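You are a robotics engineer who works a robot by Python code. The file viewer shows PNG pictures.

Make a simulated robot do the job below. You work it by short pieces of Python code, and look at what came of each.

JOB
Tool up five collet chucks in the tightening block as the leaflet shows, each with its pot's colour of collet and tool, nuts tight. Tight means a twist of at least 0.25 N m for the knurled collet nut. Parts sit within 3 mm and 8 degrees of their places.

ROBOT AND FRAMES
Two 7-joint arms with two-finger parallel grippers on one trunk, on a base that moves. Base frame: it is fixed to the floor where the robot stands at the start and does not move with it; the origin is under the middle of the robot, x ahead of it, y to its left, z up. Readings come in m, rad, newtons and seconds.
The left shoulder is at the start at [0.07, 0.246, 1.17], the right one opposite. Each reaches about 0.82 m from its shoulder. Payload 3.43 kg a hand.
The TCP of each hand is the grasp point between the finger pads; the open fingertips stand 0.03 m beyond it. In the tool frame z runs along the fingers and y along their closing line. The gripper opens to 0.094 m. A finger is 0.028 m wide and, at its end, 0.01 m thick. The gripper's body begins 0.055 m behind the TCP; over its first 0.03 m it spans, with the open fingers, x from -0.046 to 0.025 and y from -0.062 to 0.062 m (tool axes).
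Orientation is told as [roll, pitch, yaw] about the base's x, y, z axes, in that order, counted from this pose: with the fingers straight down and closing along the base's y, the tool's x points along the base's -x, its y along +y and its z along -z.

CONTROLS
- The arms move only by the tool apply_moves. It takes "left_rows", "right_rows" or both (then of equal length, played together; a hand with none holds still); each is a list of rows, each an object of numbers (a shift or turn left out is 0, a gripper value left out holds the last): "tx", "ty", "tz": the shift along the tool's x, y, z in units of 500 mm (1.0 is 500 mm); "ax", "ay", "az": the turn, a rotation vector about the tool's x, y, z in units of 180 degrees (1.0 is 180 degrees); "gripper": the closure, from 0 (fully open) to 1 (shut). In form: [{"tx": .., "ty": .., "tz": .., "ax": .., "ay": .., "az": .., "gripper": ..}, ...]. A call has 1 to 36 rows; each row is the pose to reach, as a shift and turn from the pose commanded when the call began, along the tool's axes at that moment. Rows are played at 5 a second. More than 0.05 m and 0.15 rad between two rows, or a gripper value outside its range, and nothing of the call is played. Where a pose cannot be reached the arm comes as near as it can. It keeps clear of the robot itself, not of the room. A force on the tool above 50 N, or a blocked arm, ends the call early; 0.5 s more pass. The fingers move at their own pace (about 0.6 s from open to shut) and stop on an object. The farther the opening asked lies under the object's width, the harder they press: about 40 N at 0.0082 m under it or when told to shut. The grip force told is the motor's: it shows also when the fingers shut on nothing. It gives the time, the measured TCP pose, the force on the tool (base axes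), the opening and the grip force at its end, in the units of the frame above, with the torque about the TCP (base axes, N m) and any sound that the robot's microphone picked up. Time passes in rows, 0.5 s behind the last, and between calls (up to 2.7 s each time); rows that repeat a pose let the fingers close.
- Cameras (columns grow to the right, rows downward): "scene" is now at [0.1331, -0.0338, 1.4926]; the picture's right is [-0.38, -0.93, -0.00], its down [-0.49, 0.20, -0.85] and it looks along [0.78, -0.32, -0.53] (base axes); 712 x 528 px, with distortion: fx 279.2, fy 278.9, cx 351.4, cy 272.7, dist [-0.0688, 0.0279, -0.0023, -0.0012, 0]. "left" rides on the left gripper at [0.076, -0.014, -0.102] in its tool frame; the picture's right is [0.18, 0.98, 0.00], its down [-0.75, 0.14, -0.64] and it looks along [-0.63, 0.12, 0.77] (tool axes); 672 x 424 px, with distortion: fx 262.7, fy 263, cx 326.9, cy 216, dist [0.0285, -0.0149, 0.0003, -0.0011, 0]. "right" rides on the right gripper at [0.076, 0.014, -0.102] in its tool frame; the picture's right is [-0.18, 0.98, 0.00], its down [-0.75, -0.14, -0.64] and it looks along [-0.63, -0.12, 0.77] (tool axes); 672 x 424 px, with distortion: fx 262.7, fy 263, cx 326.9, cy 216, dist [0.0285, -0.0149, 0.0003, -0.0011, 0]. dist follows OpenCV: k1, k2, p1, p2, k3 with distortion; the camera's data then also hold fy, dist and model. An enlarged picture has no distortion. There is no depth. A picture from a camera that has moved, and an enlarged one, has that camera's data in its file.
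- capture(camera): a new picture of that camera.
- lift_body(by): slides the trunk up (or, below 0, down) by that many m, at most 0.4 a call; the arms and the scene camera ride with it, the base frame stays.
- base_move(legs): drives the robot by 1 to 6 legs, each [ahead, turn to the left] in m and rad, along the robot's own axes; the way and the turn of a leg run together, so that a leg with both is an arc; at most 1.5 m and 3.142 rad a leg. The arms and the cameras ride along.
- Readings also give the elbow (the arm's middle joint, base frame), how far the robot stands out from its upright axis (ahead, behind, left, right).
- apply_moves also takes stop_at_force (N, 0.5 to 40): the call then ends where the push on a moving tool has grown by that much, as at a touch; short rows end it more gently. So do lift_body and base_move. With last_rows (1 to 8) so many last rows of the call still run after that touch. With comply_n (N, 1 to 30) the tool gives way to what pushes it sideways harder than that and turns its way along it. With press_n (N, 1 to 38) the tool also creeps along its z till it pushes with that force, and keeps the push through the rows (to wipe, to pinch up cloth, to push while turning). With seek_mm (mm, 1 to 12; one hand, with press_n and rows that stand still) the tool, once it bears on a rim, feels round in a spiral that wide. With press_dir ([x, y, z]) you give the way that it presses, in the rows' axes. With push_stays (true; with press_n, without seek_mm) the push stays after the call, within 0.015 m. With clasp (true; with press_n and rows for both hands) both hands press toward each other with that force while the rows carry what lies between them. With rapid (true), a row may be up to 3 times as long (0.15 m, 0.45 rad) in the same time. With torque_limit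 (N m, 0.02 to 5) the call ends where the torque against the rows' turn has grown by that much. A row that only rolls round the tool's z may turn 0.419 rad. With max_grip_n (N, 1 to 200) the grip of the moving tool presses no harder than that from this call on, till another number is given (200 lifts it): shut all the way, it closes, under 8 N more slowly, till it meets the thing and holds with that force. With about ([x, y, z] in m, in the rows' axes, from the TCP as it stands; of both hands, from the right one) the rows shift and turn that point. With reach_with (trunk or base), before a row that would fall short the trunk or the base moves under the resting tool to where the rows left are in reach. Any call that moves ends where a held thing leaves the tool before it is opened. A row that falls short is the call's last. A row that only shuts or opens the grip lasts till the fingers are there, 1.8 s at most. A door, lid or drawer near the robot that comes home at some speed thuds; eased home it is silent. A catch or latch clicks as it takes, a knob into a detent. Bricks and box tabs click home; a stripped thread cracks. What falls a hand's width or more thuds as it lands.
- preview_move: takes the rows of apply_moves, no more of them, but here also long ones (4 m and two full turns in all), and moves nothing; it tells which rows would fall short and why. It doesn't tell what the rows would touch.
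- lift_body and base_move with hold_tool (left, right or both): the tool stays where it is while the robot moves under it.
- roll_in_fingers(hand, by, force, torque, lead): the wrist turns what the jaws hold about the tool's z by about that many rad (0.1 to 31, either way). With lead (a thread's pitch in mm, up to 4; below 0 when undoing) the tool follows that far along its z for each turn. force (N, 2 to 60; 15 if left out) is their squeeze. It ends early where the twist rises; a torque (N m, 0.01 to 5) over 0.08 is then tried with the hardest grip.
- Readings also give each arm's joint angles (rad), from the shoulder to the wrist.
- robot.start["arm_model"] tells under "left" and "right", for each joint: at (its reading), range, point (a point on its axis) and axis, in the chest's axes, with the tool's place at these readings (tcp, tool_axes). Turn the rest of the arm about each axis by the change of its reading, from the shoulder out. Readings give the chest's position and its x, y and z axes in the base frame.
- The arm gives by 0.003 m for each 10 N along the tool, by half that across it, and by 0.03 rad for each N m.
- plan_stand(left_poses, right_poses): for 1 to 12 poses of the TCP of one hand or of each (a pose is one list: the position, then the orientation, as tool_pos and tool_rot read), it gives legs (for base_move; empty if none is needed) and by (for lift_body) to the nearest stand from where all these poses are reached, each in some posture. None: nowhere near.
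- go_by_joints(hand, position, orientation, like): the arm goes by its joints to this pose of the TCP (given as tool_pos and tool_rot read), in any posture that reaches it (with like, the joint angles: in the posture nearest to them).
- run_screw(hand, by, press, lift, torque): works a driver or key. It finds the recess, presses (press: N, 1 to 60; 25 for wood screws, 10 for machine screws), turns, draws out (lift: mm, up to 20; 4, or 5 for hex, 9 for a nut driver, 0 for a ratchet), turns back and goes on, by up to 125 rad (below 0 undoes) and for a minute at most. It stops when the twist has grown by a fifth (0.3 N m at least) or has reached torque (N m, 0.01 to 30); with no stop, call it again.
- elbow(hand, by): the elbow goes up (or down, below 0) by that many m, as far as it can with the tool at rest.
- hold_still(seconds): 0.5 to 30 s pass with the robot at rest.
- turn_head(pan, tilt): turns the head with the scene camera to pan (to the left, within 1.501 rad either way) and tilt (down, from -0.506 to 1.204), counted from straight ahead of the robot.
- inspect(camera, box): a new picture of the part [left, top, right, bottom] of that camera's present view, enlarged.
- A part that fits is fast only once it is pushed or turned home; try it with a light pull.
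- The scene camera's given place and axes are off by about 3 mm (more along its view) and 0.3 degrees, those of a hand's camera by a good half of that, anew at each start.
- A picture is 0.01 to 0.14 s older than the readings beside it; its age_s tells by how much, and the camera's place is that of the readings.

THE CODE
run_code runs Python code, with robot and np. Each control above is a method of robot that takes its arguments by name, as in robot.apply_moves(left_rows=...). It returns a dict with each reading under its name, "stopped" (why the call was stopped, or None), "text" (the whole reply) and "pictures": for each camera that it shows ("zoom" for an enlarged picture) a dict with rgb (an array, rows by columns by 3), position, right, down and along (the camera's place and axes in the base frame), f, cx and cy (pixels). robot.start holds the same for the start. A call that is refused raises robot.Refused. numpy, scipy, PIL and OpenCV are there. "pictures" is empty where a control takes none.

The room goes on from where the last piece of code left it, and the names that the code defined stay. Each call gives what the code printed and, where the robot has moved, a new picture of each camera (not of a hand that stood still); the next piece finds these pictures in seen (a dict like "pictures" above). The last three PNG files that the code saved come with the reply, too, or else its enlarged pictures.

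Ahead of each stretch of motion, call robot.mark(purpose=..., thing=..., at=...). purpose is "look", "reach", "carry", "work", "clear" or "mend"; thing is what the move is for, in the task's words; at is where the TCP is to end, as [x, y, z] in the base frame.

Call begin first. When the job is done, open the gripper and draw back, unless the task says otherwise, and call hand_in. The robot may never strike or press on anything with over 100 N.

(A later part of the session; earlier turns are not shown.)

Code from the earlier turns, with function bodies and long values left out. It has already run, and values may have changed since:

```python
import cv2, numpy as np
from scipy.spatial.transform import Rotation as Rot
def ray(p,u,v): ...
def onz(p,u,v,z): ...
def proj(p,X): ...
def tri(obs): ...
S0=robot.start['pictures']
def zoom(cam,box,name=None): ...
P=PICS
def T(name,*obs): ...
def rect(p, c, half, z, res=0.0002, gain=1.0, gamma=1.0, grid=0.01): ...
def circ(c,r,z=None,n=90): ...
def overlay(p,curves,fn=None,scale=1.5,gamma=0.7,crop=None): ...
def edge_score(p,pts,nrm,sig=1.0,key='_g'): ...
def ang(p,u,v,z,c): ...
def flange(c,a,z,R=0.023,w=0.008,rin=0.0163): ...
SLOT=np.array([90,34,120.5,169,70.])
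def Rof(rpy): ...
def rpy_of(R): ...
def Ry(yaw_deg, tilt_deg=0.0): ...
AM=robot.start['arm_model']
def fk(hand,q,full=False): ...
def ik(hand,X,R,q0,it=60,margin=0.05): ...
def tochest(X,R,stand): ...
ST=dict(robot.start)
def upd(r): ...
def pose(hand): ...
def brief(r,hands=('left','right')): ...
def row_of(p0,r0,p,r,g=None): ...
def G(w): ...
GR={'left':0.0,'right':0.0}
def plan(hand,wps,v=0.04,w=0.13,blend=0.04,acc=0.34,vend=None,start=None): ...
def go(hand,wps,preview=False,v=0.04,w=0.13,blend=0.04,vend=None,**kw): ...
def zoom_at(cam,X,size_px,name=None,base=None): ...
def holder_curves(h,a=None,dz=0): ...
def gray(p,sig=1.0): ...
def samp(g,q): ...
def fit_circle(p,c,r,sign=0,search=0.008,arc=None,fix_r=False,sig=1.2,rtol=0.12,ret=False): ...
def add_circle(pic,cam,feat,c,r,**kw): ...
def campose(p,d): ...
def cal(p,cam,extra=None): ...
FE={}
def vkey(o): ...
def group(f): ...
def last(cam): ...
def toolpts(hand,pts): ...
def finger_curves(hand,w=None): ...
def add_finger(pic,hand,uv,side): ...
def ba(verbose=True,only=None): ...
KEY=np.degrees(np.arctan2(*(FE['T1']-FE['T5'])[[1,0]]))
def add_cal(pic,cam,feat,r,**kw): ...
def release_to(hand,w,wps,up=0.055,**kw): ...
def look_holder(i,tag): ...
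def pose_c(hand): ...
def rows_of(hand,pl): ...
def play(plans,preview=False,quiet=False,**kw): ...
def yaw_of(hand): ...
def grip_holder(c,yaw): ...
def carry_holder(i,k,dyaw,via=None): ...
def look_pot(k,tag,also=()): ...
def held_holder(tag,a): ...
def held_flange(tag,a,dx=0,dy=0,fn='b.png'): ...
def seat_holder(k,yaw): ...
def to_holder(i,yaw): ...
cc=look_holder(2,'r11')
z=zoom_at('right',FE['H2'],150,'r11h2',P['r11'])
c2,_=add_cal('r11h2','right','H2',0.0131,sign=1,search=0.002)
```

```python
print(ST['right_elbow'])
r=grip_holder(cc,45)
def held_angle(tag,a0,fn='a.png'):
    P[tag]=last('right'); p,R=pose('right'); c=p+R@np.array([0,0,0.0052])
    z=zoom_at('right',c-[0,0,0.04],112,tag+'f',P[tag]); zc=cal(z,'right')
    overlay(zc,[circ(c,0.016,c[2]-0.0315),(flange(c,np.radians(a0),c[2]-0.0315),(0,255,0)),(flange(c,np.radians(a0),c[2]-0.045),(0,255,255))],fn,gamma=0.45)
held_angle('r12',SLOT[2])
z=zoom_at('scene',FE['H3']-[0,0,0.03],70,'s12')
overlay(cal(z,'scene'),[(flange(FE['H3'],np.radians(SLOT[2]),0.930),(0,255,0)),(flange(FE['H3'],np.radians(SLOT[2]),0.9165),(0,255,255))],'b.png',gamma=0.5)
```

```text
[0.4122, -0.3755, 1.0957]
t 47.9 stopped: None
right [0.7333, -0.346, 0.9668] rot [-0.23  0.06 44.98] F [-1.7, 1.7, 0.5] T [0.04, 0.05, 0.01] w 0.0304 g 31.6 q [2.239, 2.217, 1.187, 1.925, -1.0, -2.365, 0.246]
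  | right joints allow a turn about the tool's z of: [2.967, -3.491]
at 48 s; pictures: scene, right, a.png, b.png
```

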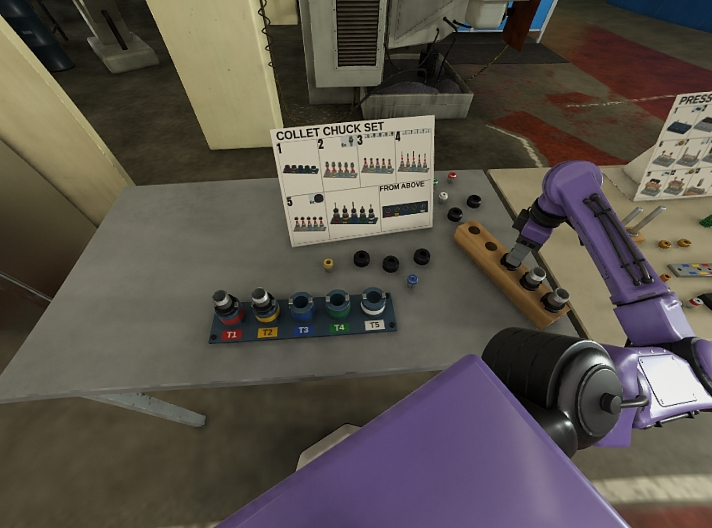

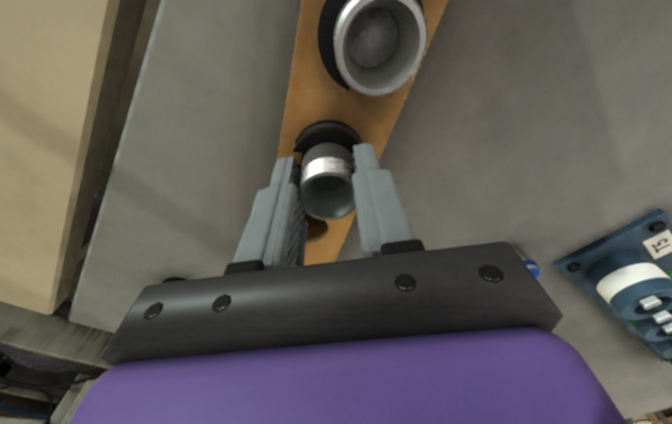

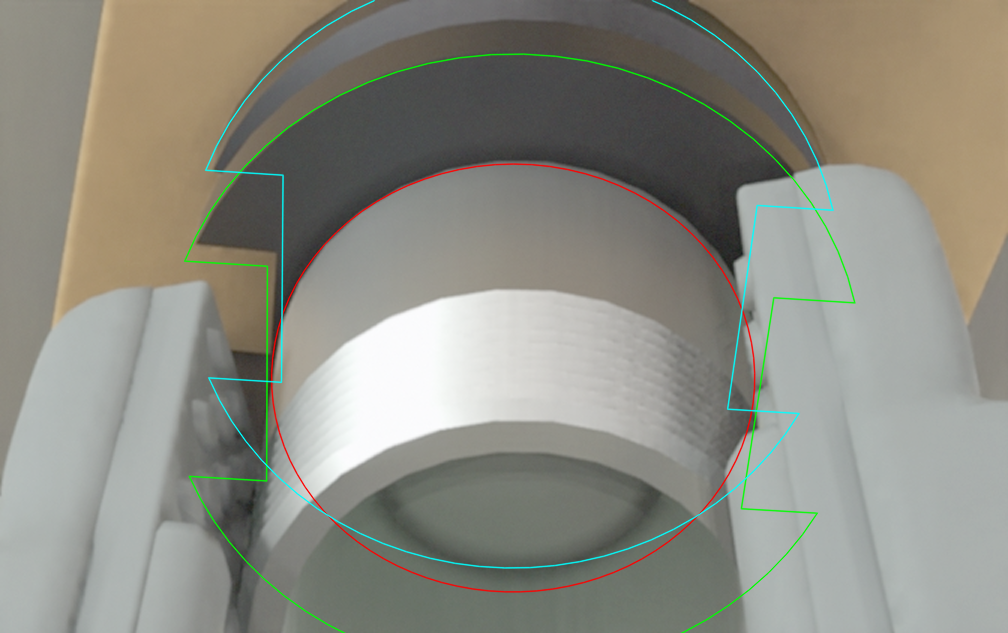

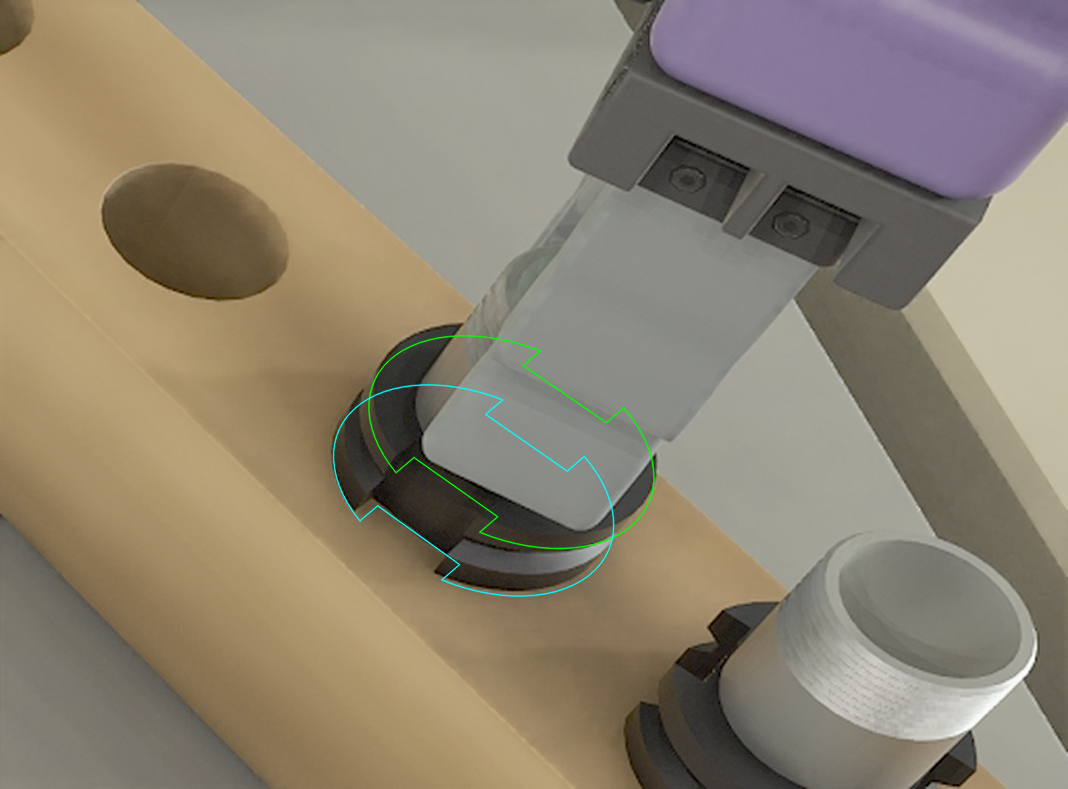

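```python
print(ST['right_elbow'],ST['chest position'],ST['robot x, y, heading'])
p,R=pose('right'); yaw=45+KEY-117.5; tgt=np.r_[FE['T3'][:2],1.04]
wps=[(p+[0,0,0.095],Ry(45)),(tgt+[0,0,0.02],Ry(yaw)),(tgt,Ry(yaw))]
pv=go('right',wps,preview=True,blend=0.03); print(pv)
def stand(): 
    c=ST['chest position']; return (c[0],c[1],ST['robot x, y, heading'][2],c[2])
def toworld(x,st=None):
    bx,by,th,cz=stand() if st is None else st
    return Rot.from_euler('z',th).apply(x)+[bx,by,cz]
def sim(hand,pl,st=None,q=None,every=2):
    q=np.array(ST[hand+'_joint angles']) if q is None else q; st=stand() if st is None else st
    for i,(X,R,g) in enumerate(pl):
        q,e=ik(hand,*tochest(X,R,st),q,margin=0.01); x,r,pts,_=fk(hand,q,True)
        if i%every==0 or i==len(pl)-1: print(i,np.round(X,3),'err %.4f'%e,'q',np.round(q,2),'elbow',np.round(toworld(pts[3],st),3))
    return q
q=sim('right',plan('right',wps,blend=0.03))
```

```text
[0.409, -0.3663, 1.0674] [0.2528, 0.1051, 1.1732] [0.2524, 0.1054, 0.406]
19 rows; every row is in reach
{'stopped': None, 'text': 'every row is in reach', 'every row is in reach': '', 'pictures': {}}
0 [ 0.733 -0.346  0.974] err 0.0002 q [ 2.23  2.2   1.21  1.93 -0.97 -2.38  0.26] elbow [ 0.41  -0.367  1.074]
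2 [ 0.733 -0.346  1.027] err 0.0000 q [ 2.1   2.13  1.4   1.92 -0.76 -2.5   0.39] elbow [ 0.418 -0.376  1.105]
4 [ 0.729 -0.291  1.062] err 0.0000 q [ 1.94  2.06  1.56  2.04 -0.59 -2.51  0.65] elbow [ 0.428 -0.381  1.133]
6 [ 0.723 -0.213  1.061] err 0.0000 q [ 1.88  1.96  1.58  2.19 -0.58 -2.4   0.91] elbow [ 0.451 -0.381  1.148]
8 [ 0.717 -0.135  1.061] err 0.0000 q [ 1.84  1.8   1.59  2.29 -0.59 -2.3   1.18] elbow [ 0.496 -0.373  1.164]
10 [ 0.711 -0.057  1.061] err 0.0000 q [ 1.81  1.56  1.59  2.31 -0.61 -2.2   1.46] elbow [ 0.556 -0.347  1.182]
12 [0.705 0.021 1.061] err 0.0000 q [ 1.81  1.29  1.58  2.26 -0.65 -2.11  1.71] elbow [ 0.618 -0.3    1.199]
14 [0.699 0.099 1.06 ] err 0.0000 q [ 1.81  1.    1.56  2.15 -0.68 -2.04  1.91] elbow [ 0.666 -0.234  1.215]
16 [0.693 0.17  1.06 ] err 0.0000 q [ 1.81  0.75  1.54  1.99 -0.71 -1.98  2.04] elbow [ 0.691 -0.165  1.228]
18 [0.692 0.181 1.04 ] err 0.0001 q [ 1.77  0.71  1.53  1.98 -0.77 -1.94  2.05] elbow [ 0.695 -0.155  1.219]
at 48 s; pictures: scene
```

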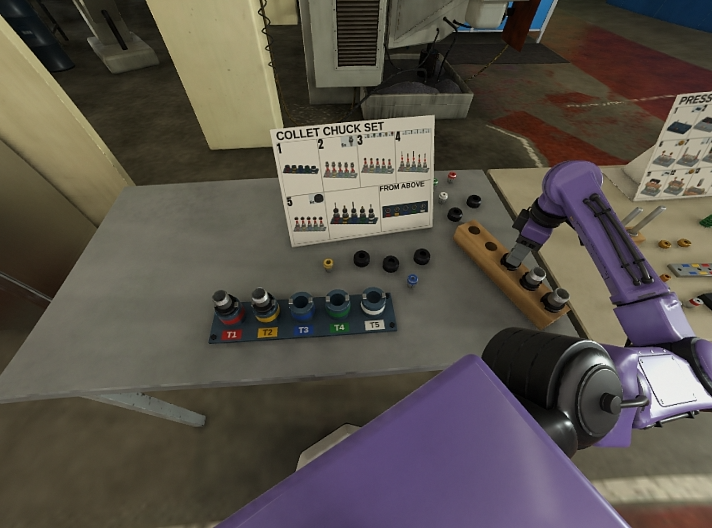

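```python
yaw=carry_holder(2,2,KEY-117.5)
print(ST['right_elbow'])
look_pot(2,'r13',also=(3,))
held_angle('r13',KEY,'b.png')
```

```text
19 rows; every row is in reach
t 52.2 stopped: None
right [0.6921, 0.1795, 1.0371] rot [-0.34  0.11 13.98] F [0.3, 0.1, -5.9] T [-0.02, 0.0, 0.02] w 0.0295 g 36.8 q [1.792, 0.717, 1.501, 1.979, -0.764, -1.923, 2.04]
  | right joints allow a turn about the tool's z of: [2.443, -5.585]
[0.6943, -0.1523, 1.2204]
r13z T3 [0.6918 0.1784 0.9196] d [-0.6 -2.3] r 16.71 1.07
r13T4 T4 [0.6865 0.0967 0.9196] d [-1.3 -2. ] r 16.26 1.65
at 52 s; pictures: scene, right, a.png, b.png
```

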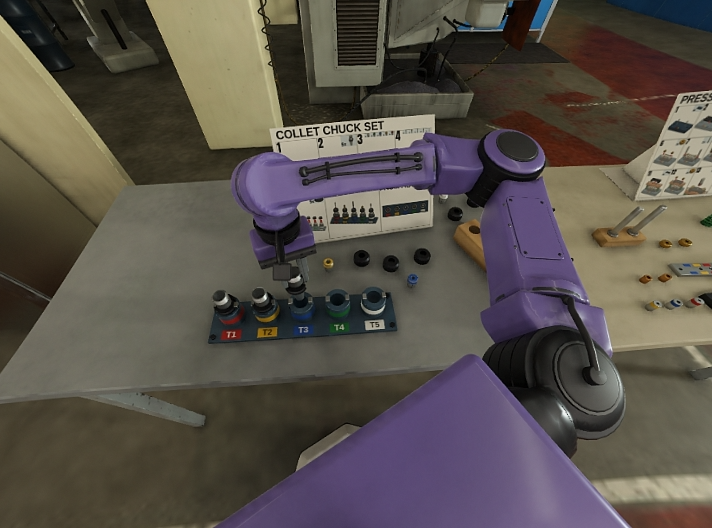

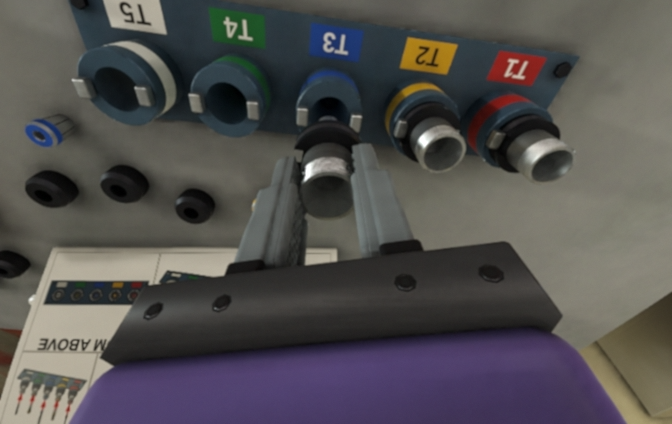

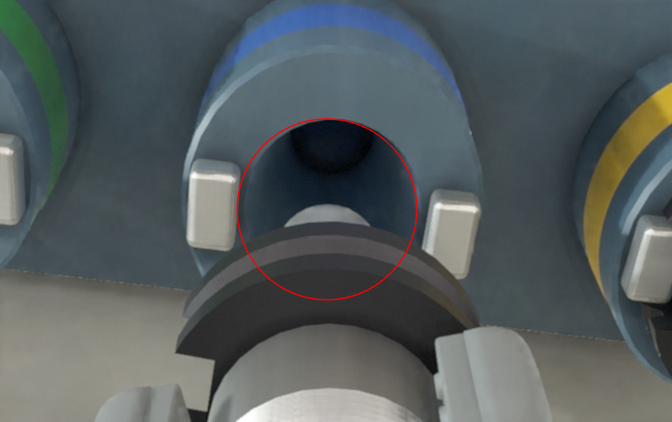

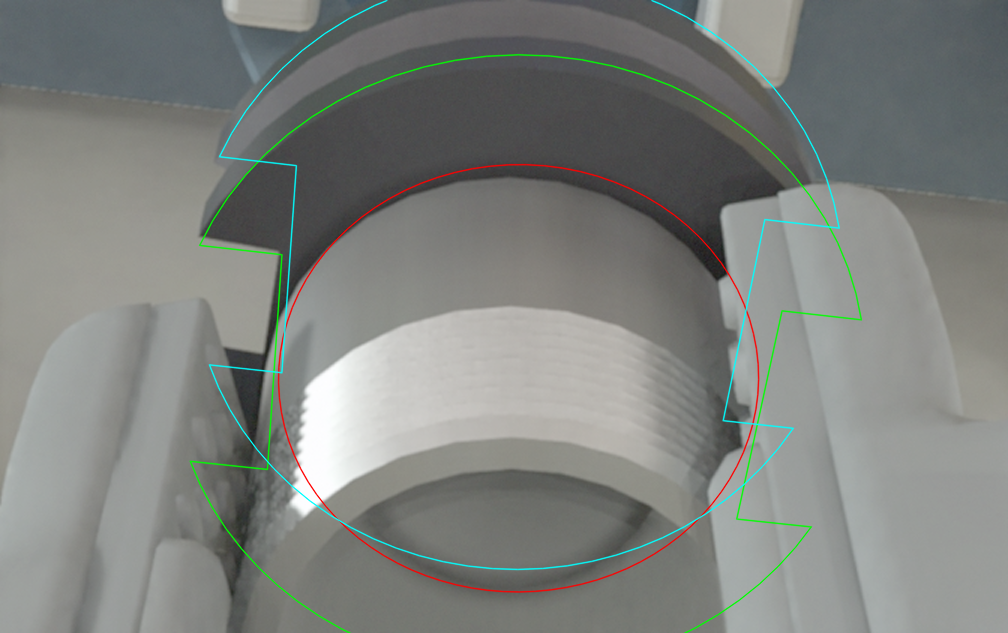

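```python
MOUNT={'left':[], 'right':[]}
def last(cam):
    p=robot.capture(camera=cam)['pictures'][cam]
    if cam!='scene':
        pt,rt=pose(cam); o,M=campose(p,np.zeros(6)); m=np.r_[rt.T@(o-pt),Rot.from_matrix(rt.T@M).as_rotvec()]
        if not any(np.allclose(m,x) for x in MOUNT[cam]): MOUNT[cam].append(m)
    return p
def seat_holder(t,yaw):
    return go('right',[(np.r_[t[:2],1.015],Ry(yaw)),(np.r_[t[:2],0.966],Ry(yaw))],v=0.02,blend=0.01,stop_at_force=12)
last('right');last('left')
r=seat_holder(np.array([0.6913,0.1785]),17.5)
z=zoom_at('scene',FE['T3']+[0,0,0.02],70,'s14')
last('right'); print(MOUNT)
```

```text
t 56.0 stopped: stopped in row 7 (right hand): the force on the tool changed by as much as was asked; the commanded pose now lies on the row's line, as far along as the tool got
right [0.69, 0.181, 0.9731] rot [ 0.    0.   17.25] F [0.9, -0.6, -2.7] T [-0.02, -0.04, 0.02] w 0.0295 g 36.2 q [1.616, 0.726, 1.487, 2.0, -0.988, -1.824, 1.953]
  | right joints allow a turn about the tool's z of: [2.443, -5.411]
  | stopped in row 7 (right hand): the force on the tool changed by as much as was asked; the commanded pose now lies on the row's line, as far along as the tool got
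{'left': [array([ 0.0756, -0.0145, -0.1026, -0.5804, -0.4814,  1.3265])], 'right': [array([ 0.0774,  0.0131, -0.1038, -0.5074, -0.6074,  1.6751]), array([ 0.0764,  0.0119, -0.1031, -0.5051, -0.6074,  1.6775])]}
at 56 s; pictures: scene, right, 113_zoom.png
```

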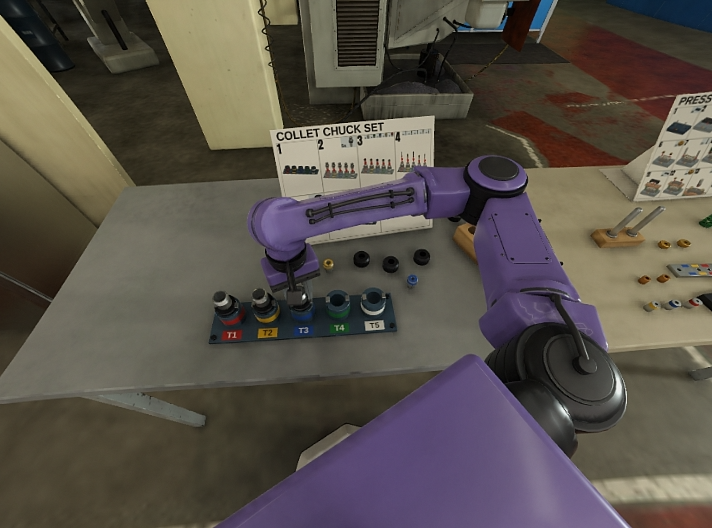

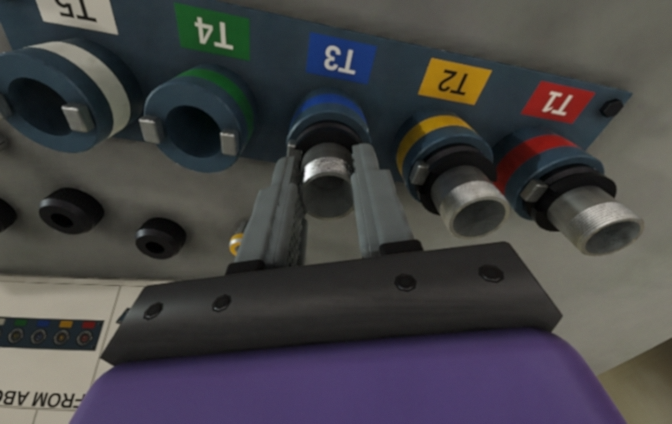

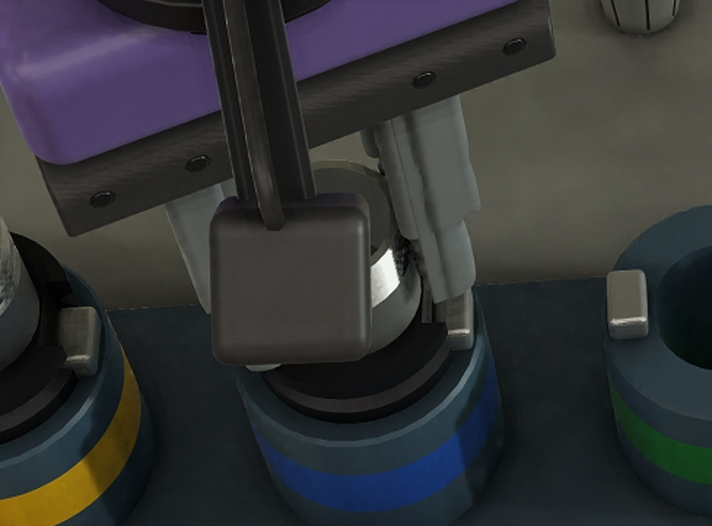

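```python
for k in ['sc3','s7','s8','s9','s10','s12','s14']: print(k,P[k]['position'],P[k]['along'],P[k]['right'])
for i in range(2):
    p=last('right'); print(p['position'],p['along'])
print(ST['right_tool_pos'],ST['left_tool_pos'])
```

```text
sc3 [0.3701 0.1151 1.4626] [ 0.5751 -0.0812 -0.8141] [-0.1397 -0.9902  0.0001]
s7 [0.3695 0.1149 1.4619] [ 0.5754 -0.0811 -0.8138] [-0.1397 -0.9902 -0.0001]
s8 [0.3696 0.1153 1.4619] [ 0.5753 -0.0814 -0.8139] [-0.1398 -0.9902  0.0002]
s9 [0.3705 0.1156 1.4621] [ 0.5748 -0.0816 -0.8142] [-0.1398 -0.9902  0.0005]
s10 [0.3697 0.1158 1.4622] [ 0.5753 -0.0816 -0.8139] [-0.1397 -0.9902  0.0006]
s12 [0.3697 0.1153 1.4638] [ 0.5752 -0.0814 -0.8139] [-0.1397 -0.9902  0.0002]
s14 [0.37   0.1152 1.4654] [ 0.5751 -0.0813 -0.8141] [-0.1398 -0.9902  0.0002]
[0.6135 0.1697 1.0762] [ 0.6365  0.0743 -0.7677]
[0.6135 0.1697 1.0762] [ 0.6365  0.0743 -0.7677]
[0.69, 0.181, 0.9731] [0.4317, 0.6958, 1.1894]
at 56 s; pictures: none, as the robot has not moved
```

```python
def mount_sample(p,pos,rot):
    rt=Rof(rot); o,M=campose(p,np.zeros(6)); return np.r_[rt.T@(o-np.array(pos)),Rot.from_matrix(rt.T@M).as_rotvec()]
D=np.radians
MOUNT['right']+= [mount_sample(S0['right'],robot.start['right_tool_pos'],robot.start['right_tool_rot']),
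 mount_sample(P['r3'],[0.8419,-0.2937,1.1723],D([-0.11,0.11,23.32])),mount_sample(P['r4'],[0.8577,-0.3004,1.0135],D([0.11,0.11,20.17])),
 mount_sample(P['r5'],[0.8567,-0.2988,0.9662],D([0.06,-0.34,20.23])),mount_sample(P['r6'],[0.7058,0.3489,1.042],D([-0.11,0.11,36.5])),
 mount_sample(P['r8'],[0.8005,-0.3206,1.0094],D([0.52,0.11,-24.81])),mount_sample(P['r9'],[0.6973,0.2649,1.0372],D([-0.11,0.34,72.94])),
 mount_sample(P['r11'],[0.7305,-0.3431,1.0144],D([-0.23,0.17,44.98])),mount_sample(P['r12'],[0.7333,-0.346,0.9668],D([-0.23,0.06,44.98]))]
MOUNT['left']+=[mount_sample(S0['left'],robot.start['left_tool_pos'],robot.start['left_tool_rot']),mount_sample(P['l2'],[0.399,0.4721,1.1895],D([-0.17,-0.17,-0.06]))]
print(np.array(MOUNT['right'])); print(np.mean(MOUNT['right'],0),np.std(MOUNT['right'],0))
def mount(hand):
    m=np.mean(MOUNT[hand],0); nom=np.array([0.076,0.014 if hand=='right' else -0.014,-0.102])
    n=len(MOUNT[hand]); t=(m[:3]*n+nom*6)/(n+6)
    return t,Rot.from_rotvec(m[3:]).as_matrix()
CAMP={}; FUSED={}
def pose_from(hand,p):
    o,M=campose(p,np.zeros(6)); t,Rm=mount(hand); R=M@Rm.T; return o-R@t,R
def refresh(hand):
    p=robot.capture(camera=hand)['pictures'][hand]; CAMP[hand]=p
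    m=mount_sample(p,ST[hand+'_tool_pos'],ST[hand+'_tool_rot'])
    if not any(np.allclose(m,x) for x in MOUNT[hand]) and np.linalg.norm(m[:3]-mount(hand)[0])<0.004: MOUNT[hand].append(m)
    FUSED[hand]=pose_from(hand,p); return p
def upd(r):
    for k,v in r.items():
        if k not in('pictures','text'): ST[k]=v
    FUSED.clear(); return r
def pose(hand):
    if hand not in FUSED: refresh(hand)
    return FUSED[hand][0].copy(),FUSED[hand][1].copy()
def last(cam):
    if cam=='scene': return robot.capture(camera=cam)['pictures'][cam]
    if cam not in FUSED: refresh(cam)
    return CAMP[cam]
def yaw_of(hand): return float(np.degrees(rpy_of(pose(hand)[1])[2]))
def brief(r,hands=('left','right')):
    print('t',r.get('clock'),'stopped:',r.get('stopped'))
    for h in hands:
        p,R=pose(h)
        print(h,p,'rot',np.round(np.degrees(rpy_of(R)),2),'F',r[h+'_wrist_force'],'T',r[h+'_torque'],'w',r[h+'_width'],'g',r[h+'_grasp_force'],'q',np.round(r[h+'_joint angles'],2),'elb',np.round(r[h+'_elbow'],2))
    known=('clock','left_','right_','trunk travel','robot x','stands out','chest ','head pan','stopped in','left joints allow','right joints allow')
    for l in r['text'].split('\n'):
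        if l.strip() and not l.startswith(known): print('  |',l)
print(pose('right'))
h=FE['H2']; pl=release_to('right',0.056,[(np.r_[h[:2],1.035],Ry(-20)),(np.r_[h[:2],1.012],Ry(-20)),(np.r_[h[:2],0.966],Ry(-20))],up=0.06,blend=0.03); GR['right']=G(0.022)
q=sim('right',pl,every=3)
```

```text
[[ 0.0774  0.0131 -0.1038 -0.5074 -0.6074  1.6751]
 [ 0.0764  0.0119 -0.1031 -0.5051 -0.6074  1.6775]
 [ 0.0776  0.0147 -0.1024 -0.5065 -0.6106  1.6782]
 [ 0.0768  0.0129 -0.1024 -0.5082 -0.6087  1.6758]
 [ 0.0762  0.0142 -0.1031 -0.5091 -0.607   1.6758]
 [ 0.0765  0.0139 -0.1032 -0.507  -0.6081  1.678 ]
 [ 0.075   0.0146 -0.1025 -0.5027 -0.6082  1.6748]
 [ 0.0766  0.0135 -0.1032 -0.5046 -0.6081  1.6743]
 [ 0.0778  0.0134 -0.1018 -0.5071 -0.6078  1.6752]
 [ 0.0773  0.0142 -0.1033 -0.5079 -0.6099  1.6763]
 [ 0.0774  0.0143 -0.1023 -0.5053 -0.6078  1.678 ]]
[ 0.0768  0.0137 -0.1028 -0.5064 -0.6083  1.6763] [0.0008 0.0008 0.0006 0.0018 0.001  0.0013]
(array([0.6905, 0.1791, 0.9735]), array([[-0.9553, -0.2955, -0.0014],
       [-0.2955,  0.9553, -0.0002],
       [ 0.0014,  0.0002, -1.    ]]))
0 [0.691 0.179 0.974] err 0.0000 q [ 1.62  0.72  1.49  2.   -0.98 -1.83  1.95] elbow [ 0.698 -0.156  1.184]
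3 [0.69  0.168 1.029] err 0.0000 q [ 1.74  0.76  1.52  2.02 -0.81 -1.92  1.99] elbow [ 0.693 -0.168  1.213]
6 [0.686 0.053 1.034] err 0.0000 q [ 1.8   1.19  1.5   2.29 -0.76 -1.98  2.01] elbow [ 0.637 -0.278  1.203]
9 [ 0.682 -0.063  1.034] err 0.0000 q [ 1.83  1.66  1.5   2.44 -0.71 -2.12  1.91] elbow [ 0.533 -0.359  1.174]
12 [ 0.677 -0.179  1.035] err 0.0000 q [ 1.85  2.06  1.54  2.41 -0.67 -2.28  1.72] elbow [ 0.424 -0.383  1.144]
15 [ 0.673 -0.294  1.035] err 0.0000 q [ 1.88  2.28  1.57  2.22 -0.68 -2.4   1.53] elbow [ 0.364 -0.376  1.124]
18 [ 0.671 -0.366  0.992] err 0.0000 q [ 2.04  2.37  1.42  2.06 -0.87 -2.41  1.35] elbow [ 0.349 -0.364  1.086]
20 [ 0.671 -0.366  0.966] err 0.0002 q [ 2.11  2.41  1.33  2.06 -0.98 -2.37  1.3 ] elbow [ 0.347 -0.356  1.068]
at 56 s; pictures: none, as the robot has not moved
```

```python
r=to_holder(1,0)
cc=look_holder(1,'r15')
z=zoom_at('right',FE['H1'],150,'r15h1',P['r15']); c1,_=add_cal('r15h1','right','H1',0.0131,sign=1,search=0.003)
assert np.linalg.norm(cc-FE['H2'])<0.004
r=grip_holder(cc,0)
held_angle('r16',SLOT[1],'b.png')
```

```text
20 rows; every row is in reach
t 60.9 stopped: None
right [ 0.6723 -0.3662  1.0131] rot [ 0.04 -0.13  0.18] F [0.0, 0.0, -0.2] T [0.0, -0.02, 0.02] w 0.0564 g 0.0 q [ 1.98  2.35  1.49  2.05 -0.81 -2.42  1.02] elb [ 0.35 -0.37  1.1 ]
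r15z H2 [ 0.6696 -0.3668  0.9617] d [-1.  -1.1] r 12.97 1.07
r15h1 H1 [ 0.6078 -0.3885  0.9617] d [-0.8 -0.6] r 13.17 2.04
t 62.8 stopped: None
right [ 0.6701 -0.3663  0.9655] rot [ 0.11 -0.06  0.32] F [0.3, -1.3, 1.0] T [0.03, -0.03, 0.02] w 0.031 g 34.7 q [ 2.11  2.42  1.32  2.06 -0.99 -2.36  0.93] elb [ 0.35 -0.36  1.07]
at 63 s; pictures: scene, right, a.png, b.png
```

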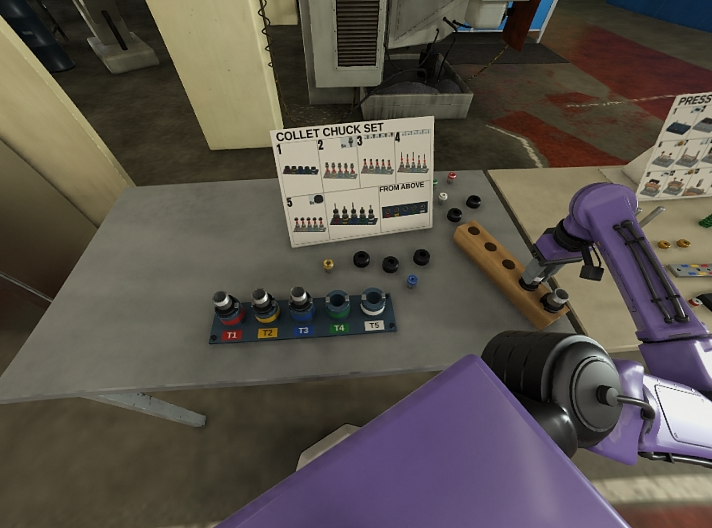

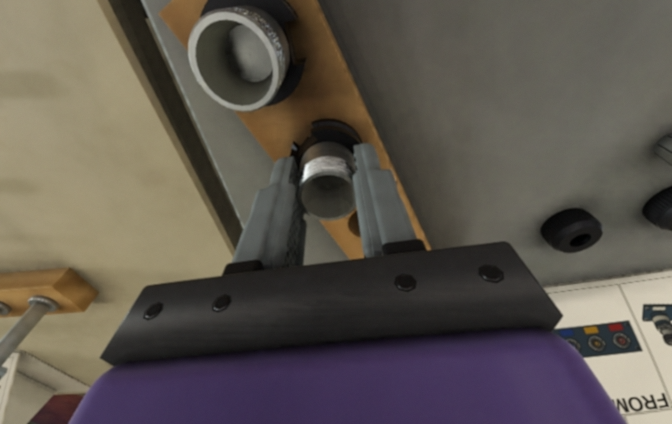

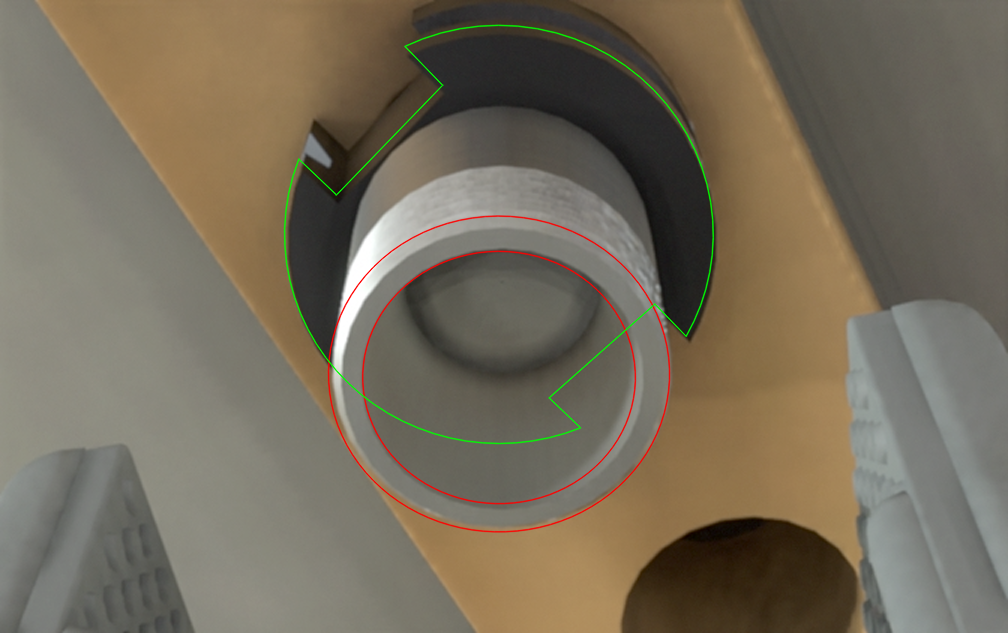

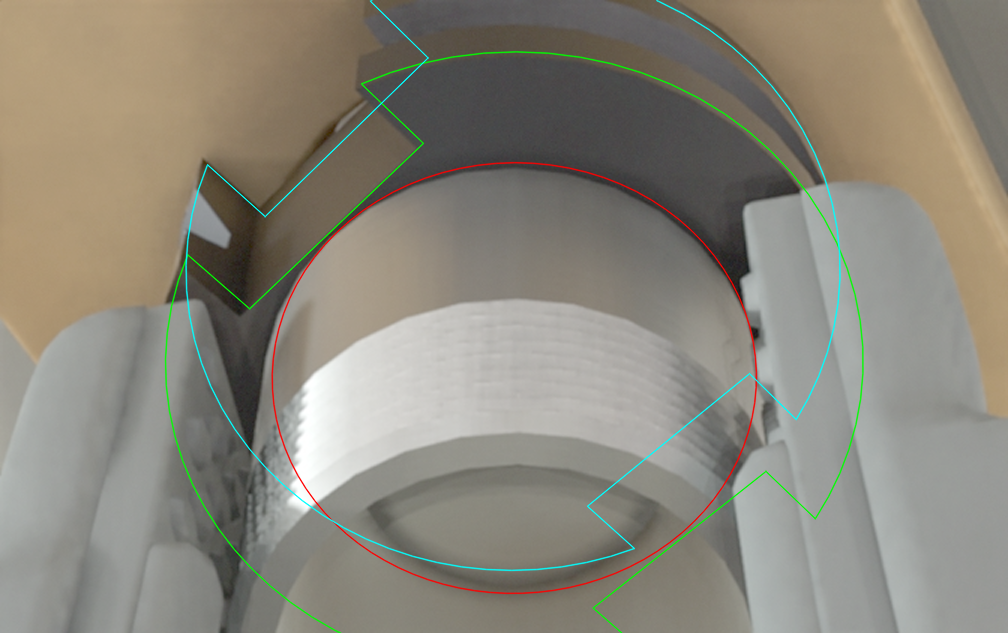

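```python
yaw=carry_holder(1,3,KEY-SLOT[1]-0.5)
look_pot(3,'r17')
held_angle('r17',KEY,'b.png')
```

```text
17 rows; every row is in reach
t 66.8 stopped: None
right [0.6875 0.0989 1.0386] rot [ 0.01  0.11 52.24] F [0.0, 0.3, -4.0] T [0.01, 0.0, 0.0] w 0.031 g 34.3 q [ 1.72  1.02  1.59  2.2  -0.75 -2.02  1.35] elb [ 0.67 -0.23  1.2 ]
r17z T4 [0.6865 0.0984 0.9196] d [-1.3 -0.3] r 16.3 1.66
at 67 s; pictures: scene, right, a.png, b.png
```

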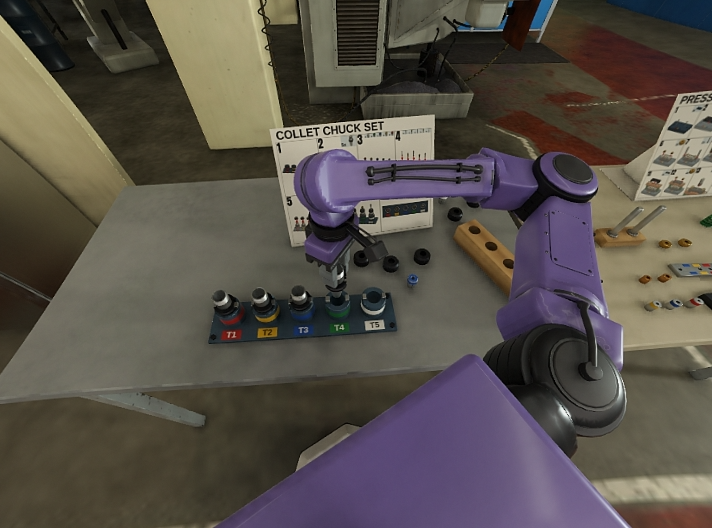

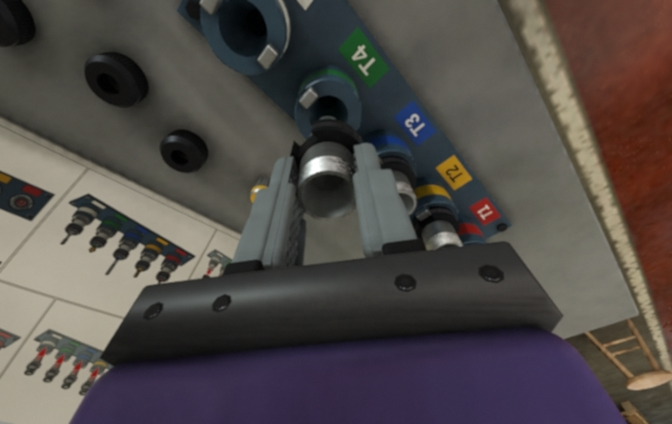

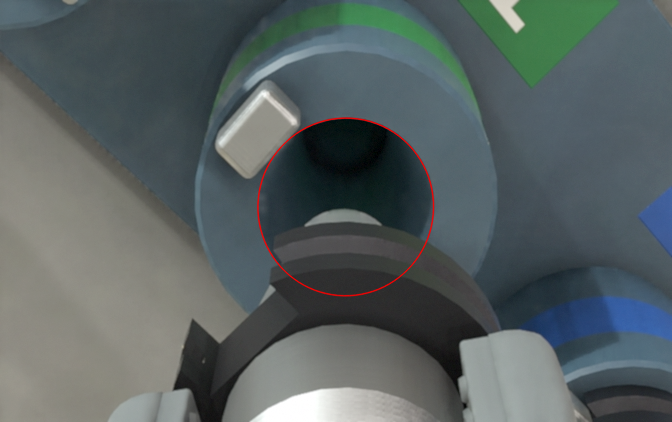

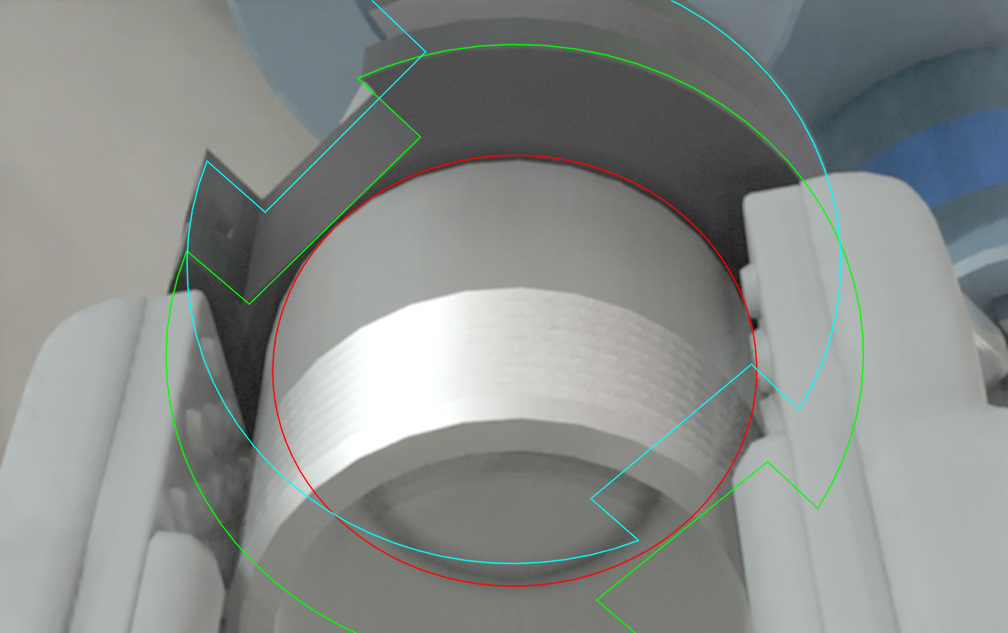

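```python
z=zoom_at('right',FE['T5'],150,'r17t5',P['r17']); c5,_=add_cal('r17t5','right','T5',0.0163,sign=1,search=0.003)
r=seat_holder(np.array([0.6867,0.0982]),53)
assert pose('right')[0][2]<0.9745
r=to_holder(0,25)
cc=look_holder(0,'r18')
assert np.linalg.norm(cc-FE['H1'])<0.004
r=grip_holder(cc,25)
held_angle('r19',SLOT[0],'b.png')
```

```text
r17t5 T5 [0.6817 0.016  0.9196] d [-1.5 -0.7] r 16.26 1.19
t 70.7 stopped: stopped in row 7 (right hand): the force on the tool changed by as much as was asked; the commanded pose now lies on the row's line, as far along as the tool got
right [0.687  0.0993 0.9709] rot [-0.07 -0.05 52.81] F [-0.5, -0.1, -2.3] T [0.01, 0.0, 0.03] w 0.031 g 34.1 q [ 1.55  1.03  1.55  2.22 -1.   -1.88  1.28] elb [ 0.67 -0.23  1.17]
18 rows; right hand would fall short: row 9, 10, 11, 12 (row 9: joint 4 at its end (1 is at the shoulder); short by 0.041 m and 0.035 rad; another posture of the arm reaches the last pose; with reach_with the robot looks for a place from which the rows are in reach)
Traceback (most recent call last):
  File "code43", line 5, in <module>
    r=to_holder(0,25)
  File "code34", line 5, in to_holder
    pv=play({'right':pl},preview=True); assert 'every row is in reach' in pv['text']
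                                               ^^^^^^^^^^^^^^^^^^^^^^^^^^^^^^^^^^^^^
AssertionError
at 71 s; pictures: scene, right, 134_zoom.png
```

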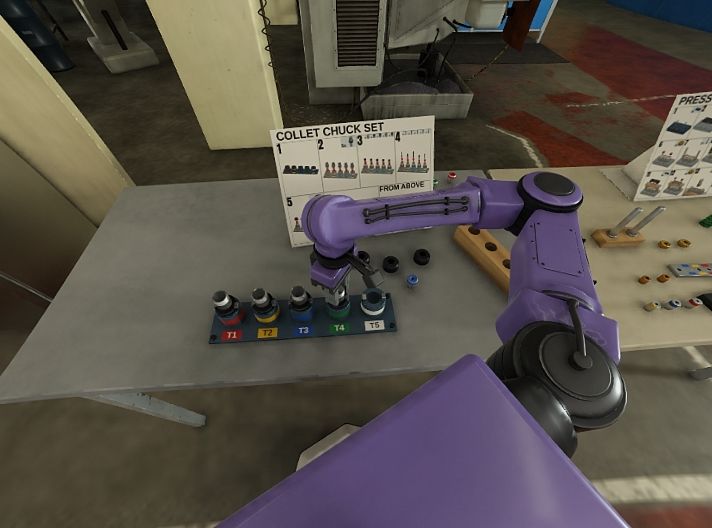

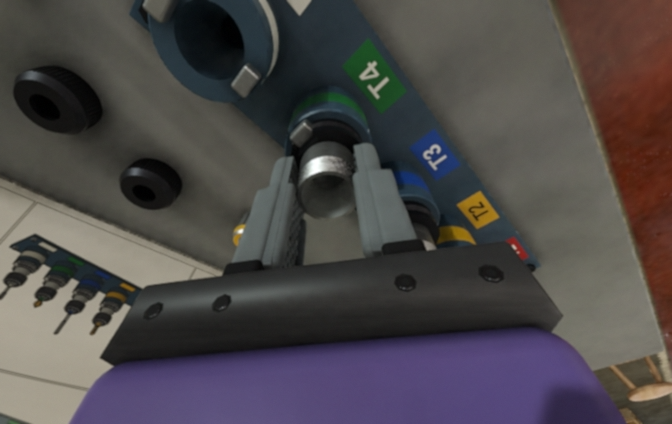

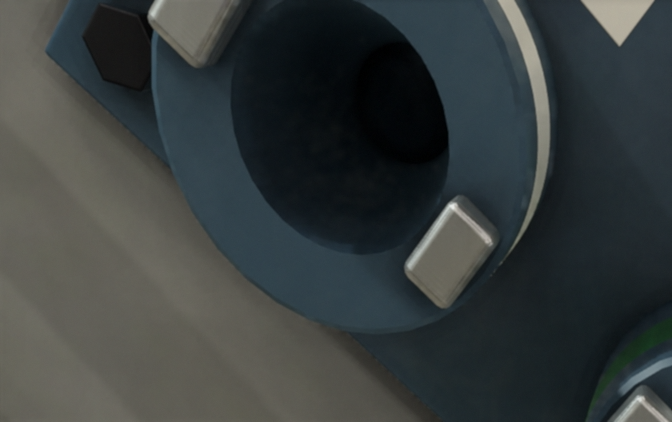

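```python
h=FE['H1']; yaw=20
pl=release_to('right',0.056,[([0.70,-0.1,1.035],Ry(38)),([0.68,-0.28,1.035],Ry(26)),(np.r_[h[:2],1.035],Ry(yaw)),(np.r_[h[:2],1.012],Ry(yaw))],up=0.06,blend=0.04)
pv=play({'right':pl+plan('right',[(np.r_[h[:2],0.966],Ry(yaw))],start=pl[-1][:2])},preview=True); assert 'every row is in reach' in pv['text']
robot.mark(purpose='reach',thing='collet chuck',at=list(h+[0,0,0.005]))
r=play({'right':pl})
cc=look_holder(0,'r18')
assert np.linalg.norm(cc-FE['H1'])<0.004
r=grip_holder(cc,yaw)
held_angle('r19',SLOT[0],'b.png')
```

```text
23 rows; right hand would fall short: row 21, 22, 23 (row 21: joint 2 at its end (1 is at the shoulder); short by 0.013 m and 0.0 rad; another posture of the arm reaches the last pose; with reach_with the robot looks for a place from which the rows are in reach)
Traceback (most recent call last):
  File "code44", line 4, in <module>
    pv=play({'right':pl+plan('right',[(np.r_[h[:2],0.966],Ry(yaw))],start=pl[-1][:2])},preview=True); assert 'every row is in reach' in pv['text']
                                                                                                             ^^^^^^^^^^^^^^^^^^^^^^^^^^^^^^^^^^^^^
AssertionError
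at 71 s; pictures: scene
```

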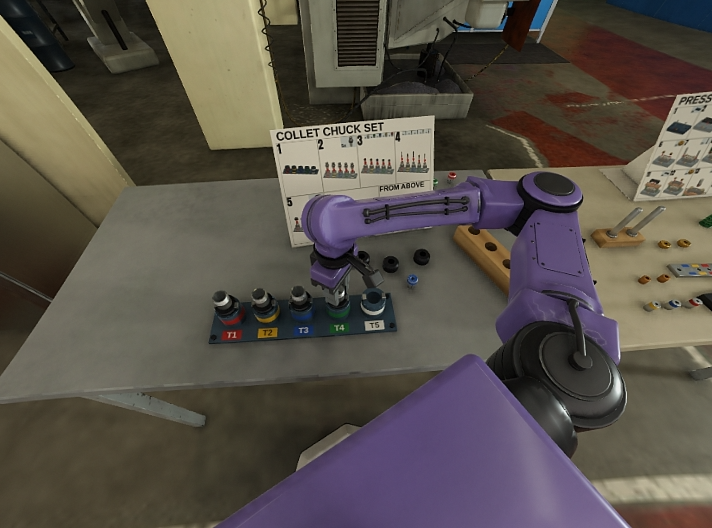

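```python
def selfmotion(hand,X,R,st,q0,n=40,step=0.12):
    x,r=tochest(X,R,st); rg=np.array(AM[hand]['range']); old=AM[hand]['range']
    AM[hand]['range']=[[-9,9]]*7; out=[]
    try:
        q0,e=ik(hand,x,r,q0)
        for sg in(1,-1):
            q=q0.copy(); prev=None; lst=[]
            for i in range(n):
                xx,rr,pts,axs=fk(hand,q,True); J=np.vstack([np.cross(axs,xx-pts).T,0.2*axs.T]); nv=np.linalg.svd(J)[2][-1]
                if prev is None: nv*=sg*np.sign(nv[2])
                elif nv@prev<0: nv=-nv
                prev=nv; lst.append((q.copy(),toworld(pts[3],st),float(np.minimum(q-rg[:,0],rg[:,1]-q).min())))
                q,e=ik(hand,x,r,q+step*nv)
            out=lst[::-1] if sg==1 else out+lst[1:]
    finally: AM[hand]['range']=old
    return out
q=sim('right',pl,every=100)
for q_,el,m in selfmotion('right',np.r_[h[:2],0.966],Ry(20),stand(),q)[::4]: print(np.round(q_,2),np.round(el,2),round(m,2))
print('now')
for q_,el,m in selfmotion('right',*pose('right'),stand(),np.array(ST['right_joint angles']),n=20)[::3]: print(np.round(q_,2),np.round(el,2),round(m,2))
```

```text
0 [0.687 0.099 0.971] err 0.0000 q [ 1.55  1.02  1.55  2.21 -1.01 -1.88  1.28] elbow [ 0.667 -0.236  1.17 ]
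18 [ 0.609 -0.388  1.012] err 0.0002 q [ 1.95  2.56  1.58  2.14 -0.76 -2.48  0.58] elbow [ 0.294 -0.346  1.093]
[-0.42  2.77  1.77  2.14  0.79 -0.75 -1.62] [ 0.57 -0.17  1.41] -0.2
[-0.23  2.73  1.77  2.14  0.44 -0.67 -1.38] [ 0.53 -0.2   1.42] -0.17
[-0.04  2.7   1.77  2.14  0.09 -0.65 -1.11] [ 0.49 -0.22  1.42] -0.13
[ 0.15  2.67  1.75  2.14 -0.24 -0.69 -0.82] [ 0.45 -0.25  1.42] -0.1
[ 0.37  2.63  1.73  2.14 -0.53 -0.81 -0.54] [ 0.4  -0.28  1.4 ] -0.07
[ 0.65  2.6   1.69  2.14 -0.76 -1.   -0.29] [ 0.36 -0.31  1.36] -0.03
[ 0.96  2.57  1.63  2.14 -0.91 -1.26 -0.09] [ 0.31 -0.33  1.31] -0.01
[ 1.28  2.57  1.57  2.14 -0.99 -1.56  0.07] [ 0.29 -0.35  1.24] 0.0
[ 1.6   2.57  1.51  2.14 -1.02 -1.87  0.22] [ 0.28 -0.35  1.17] -0.01
[ 1.9   2.6   1.45  2.14 -1.   -2.21  0.38] [ 0.28 -0.34  1.1 ] -0.03
[ 2.15  2.63  1.42  2.14 -0.91 -2.55  0.56] [ 0.3  -0.33  1.04] -0.06
[ 2.31  2.65  1.4   2.14 -0.72 -2.89  0.8 ] [ 0.32 -0.31  1.01] -0.08
[ 2.35  2.66  1.39  2.14 -0.46 -3.18  1.08] [ 0.32 -0.31  1.  ] -0.32
[ 2.29  2.65  1.4   2.14 -0.17 -3.44  1.35] [ 0.31 -0.31  1.01] -0.57
[ 2.18  2.63  1.41  2.14  0.13 -3.68  1.61] [ 0.3  -0.32  1.03] -0.82
[ 2.01  2.61  1.44  2.14  0.42 -3.93  1.84] [ 0.29 -0.33  1.07] -1.07
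[ 1.8   2.59  1.47  2.14  0.7  -4.19  2.04] [ 0.28 -0.34  1.12] -1.33
[ 1.56  2.57  1.52  2.14  0.97 -4.45  2.19] [ 0.28 -0.35  1.18] -1.59
[ 1.28  2.57  1.57  2.14  1.23 -4.72  2.3 ] [ 0.29 -0.35  1.24] -1.86
[ 1.    2.57  1.63  2.14  1.5  -4.99  2.35] [ 0.31 -0.34  1.3 ] -2.12
now
[ 0.65  0.71  2.5   2.21 -0.46 -3.14  2.11] [ 0.63 -0.19  1.01] -0.28
[ 0.67  0.73  2.48  2.21 -0.65 -2.92  1.9 ] [ 0.63 -0.2   1.01] -0.06
[ 0.74  0.79  2.4   2.21 -0.81 -2.69  1.72] [ 0.64 -0.21  1.03] 0.17
[ 0.87  0.88  2.26  2.21 -0.91 -2.46  1.57] [ 0.65 -0.22  1.06] 0.3
[ 1.05  0.95  2.07  2.21 -0.97 -2.25  1.46] [ 0.66 -0.23  1.09] 0.3
[ 1.25  1.    1.86  2.21 -0.99 -2.08  1.37] [ 0.66 -0.23  1.13] 0.3
[ 1.47  1.02  1.63  2.21 -1.01 -1.93  1.3 ] [ 0.67 -0.24  1.16] 0.3
[ 1.69  1.01  1.4   2.21 -1.01 -1.78  1.23] [ 0.67 -0.23  1.19] 0.3
[ 1.91  0.98  1.17  2.21 -1.   -1.63  1.16] [ 0.67 -0.23  1.23] 0.3
[ 2.12  0.91  0.95  2.21 -0.97 -1.47  1.08] [ 0.66 -0.22  1.26] 0.3
[ 2.31  0.8   0.75  2.21 -0.93 -1.3   0.99] [ 0.65 -0.2   1.3 ] 0.3
[ 2.46  0.65  0.58  2.21 -0.85 -1.11  0.86] [ 0.63 -0.18  1.35] 0.3
[ 2.57  0.49  0.45  2.21 -0.72 -0.94  0.7 ] [ 0.61 -0.14  1.38] 0.3
at 71 s; pictures: none, as the robot has not moved
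```

```python
h=FE['H1']; yaw=20; RT=Ry(yaw,-12)
def tcp_for(point,R,depth): return np.array(point)-R[:,2]*depth
g1=tcp_for(np.r_[h[:2],0.9495],RT,0.018)
pl=release_to('right',0.056,[([0.70,-0.1,1.035],Ry(38,-4)),([0.68,-0.28,1.035],Ry(26,-9)),(np.r_[g1[:2],1.035],RT),(np.r_[g1[:2],1.014],RT)],up=0.06,blend=0.04)
pv=play({'right':pl+plan('right',[(g1,RT)],start=pl[-1][:2])},preview=True); assert 'every row is in reach' in pv['text']
robot.mark(purpose='reach',thing='collet chuck',at=list(g1))
r=play({'right':pl})
cc=look_holder(0,'r18')
assert np.linalg.norm(cc-FE['H1'])<0.004
g1=tcp_for(np.r_[cc[:2],0.9495],RT,0.018)
pl=plan('right',[(g1+[0,0,0.025],RT),(g1,RT)],v=0.025,blend=0.015)+[(g1,RT,G(0.022))]
r=play({'right':pl},max_grip_n=40)
def held_angle2(tag,a0,c,fn='a.png'):
    P[tag]=last('right')
    z=zoom_at('right',c-[0,0,0.04],112,tag+'f',P[tag]); zc=cal(z,'right')
    overlay(zc,[circ(c,0.016,c[2]-0.0315),(flange(c,np.radians(a0),c[2]-0.0315),(0,255,0)),(flange(c,np.radians(a0),c[2]-0.045),(0,255,255))],fn,gamma=0.45)
held_angle2('r19',SLOT[0],np.r_[cc[:2],0.961],'b.png')
p,R=pose('right'); HELD=R.T@(np.r_[cc[:2],0.961]-p); print(HELD)
```

```text
23 rows; every row is in reach
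t 75.0 stopped: None
right [ 0.6126 -0.3877  1.0151] rot [-0.02 11.86 20.06] F [0.7, -0.2, 1.2] T [-0.02, 0.0, 0.0] w 0.0559 g 0.0 q [ 1.69  2.42  1.61  2.08 -0.69 -2.47  0.66] elb [ 0.32 -0.37  1.15]
r18z H1 [ 0.6077 -0.3889  0.9617] d [-0.9 -1. ] r 12.98 1.16
t 76.8 stopped: None
right [ 0.6112 -0.3875  0.9672] rot [ 0.02 11.88 20.14] F [0.3, -1.5, 1.2] T [0.01, -0.01, 0.06] w 0.0293 g 30.4 q [ 1.77  2.45  1.45  2.09 -0.88 -2.36  0.57] elb [ 0.31 -0.36  1.13]
[ 0.0025 -0.0001  0.0068]
at 77 s; pictures: scene, right, a.png, b.png
```

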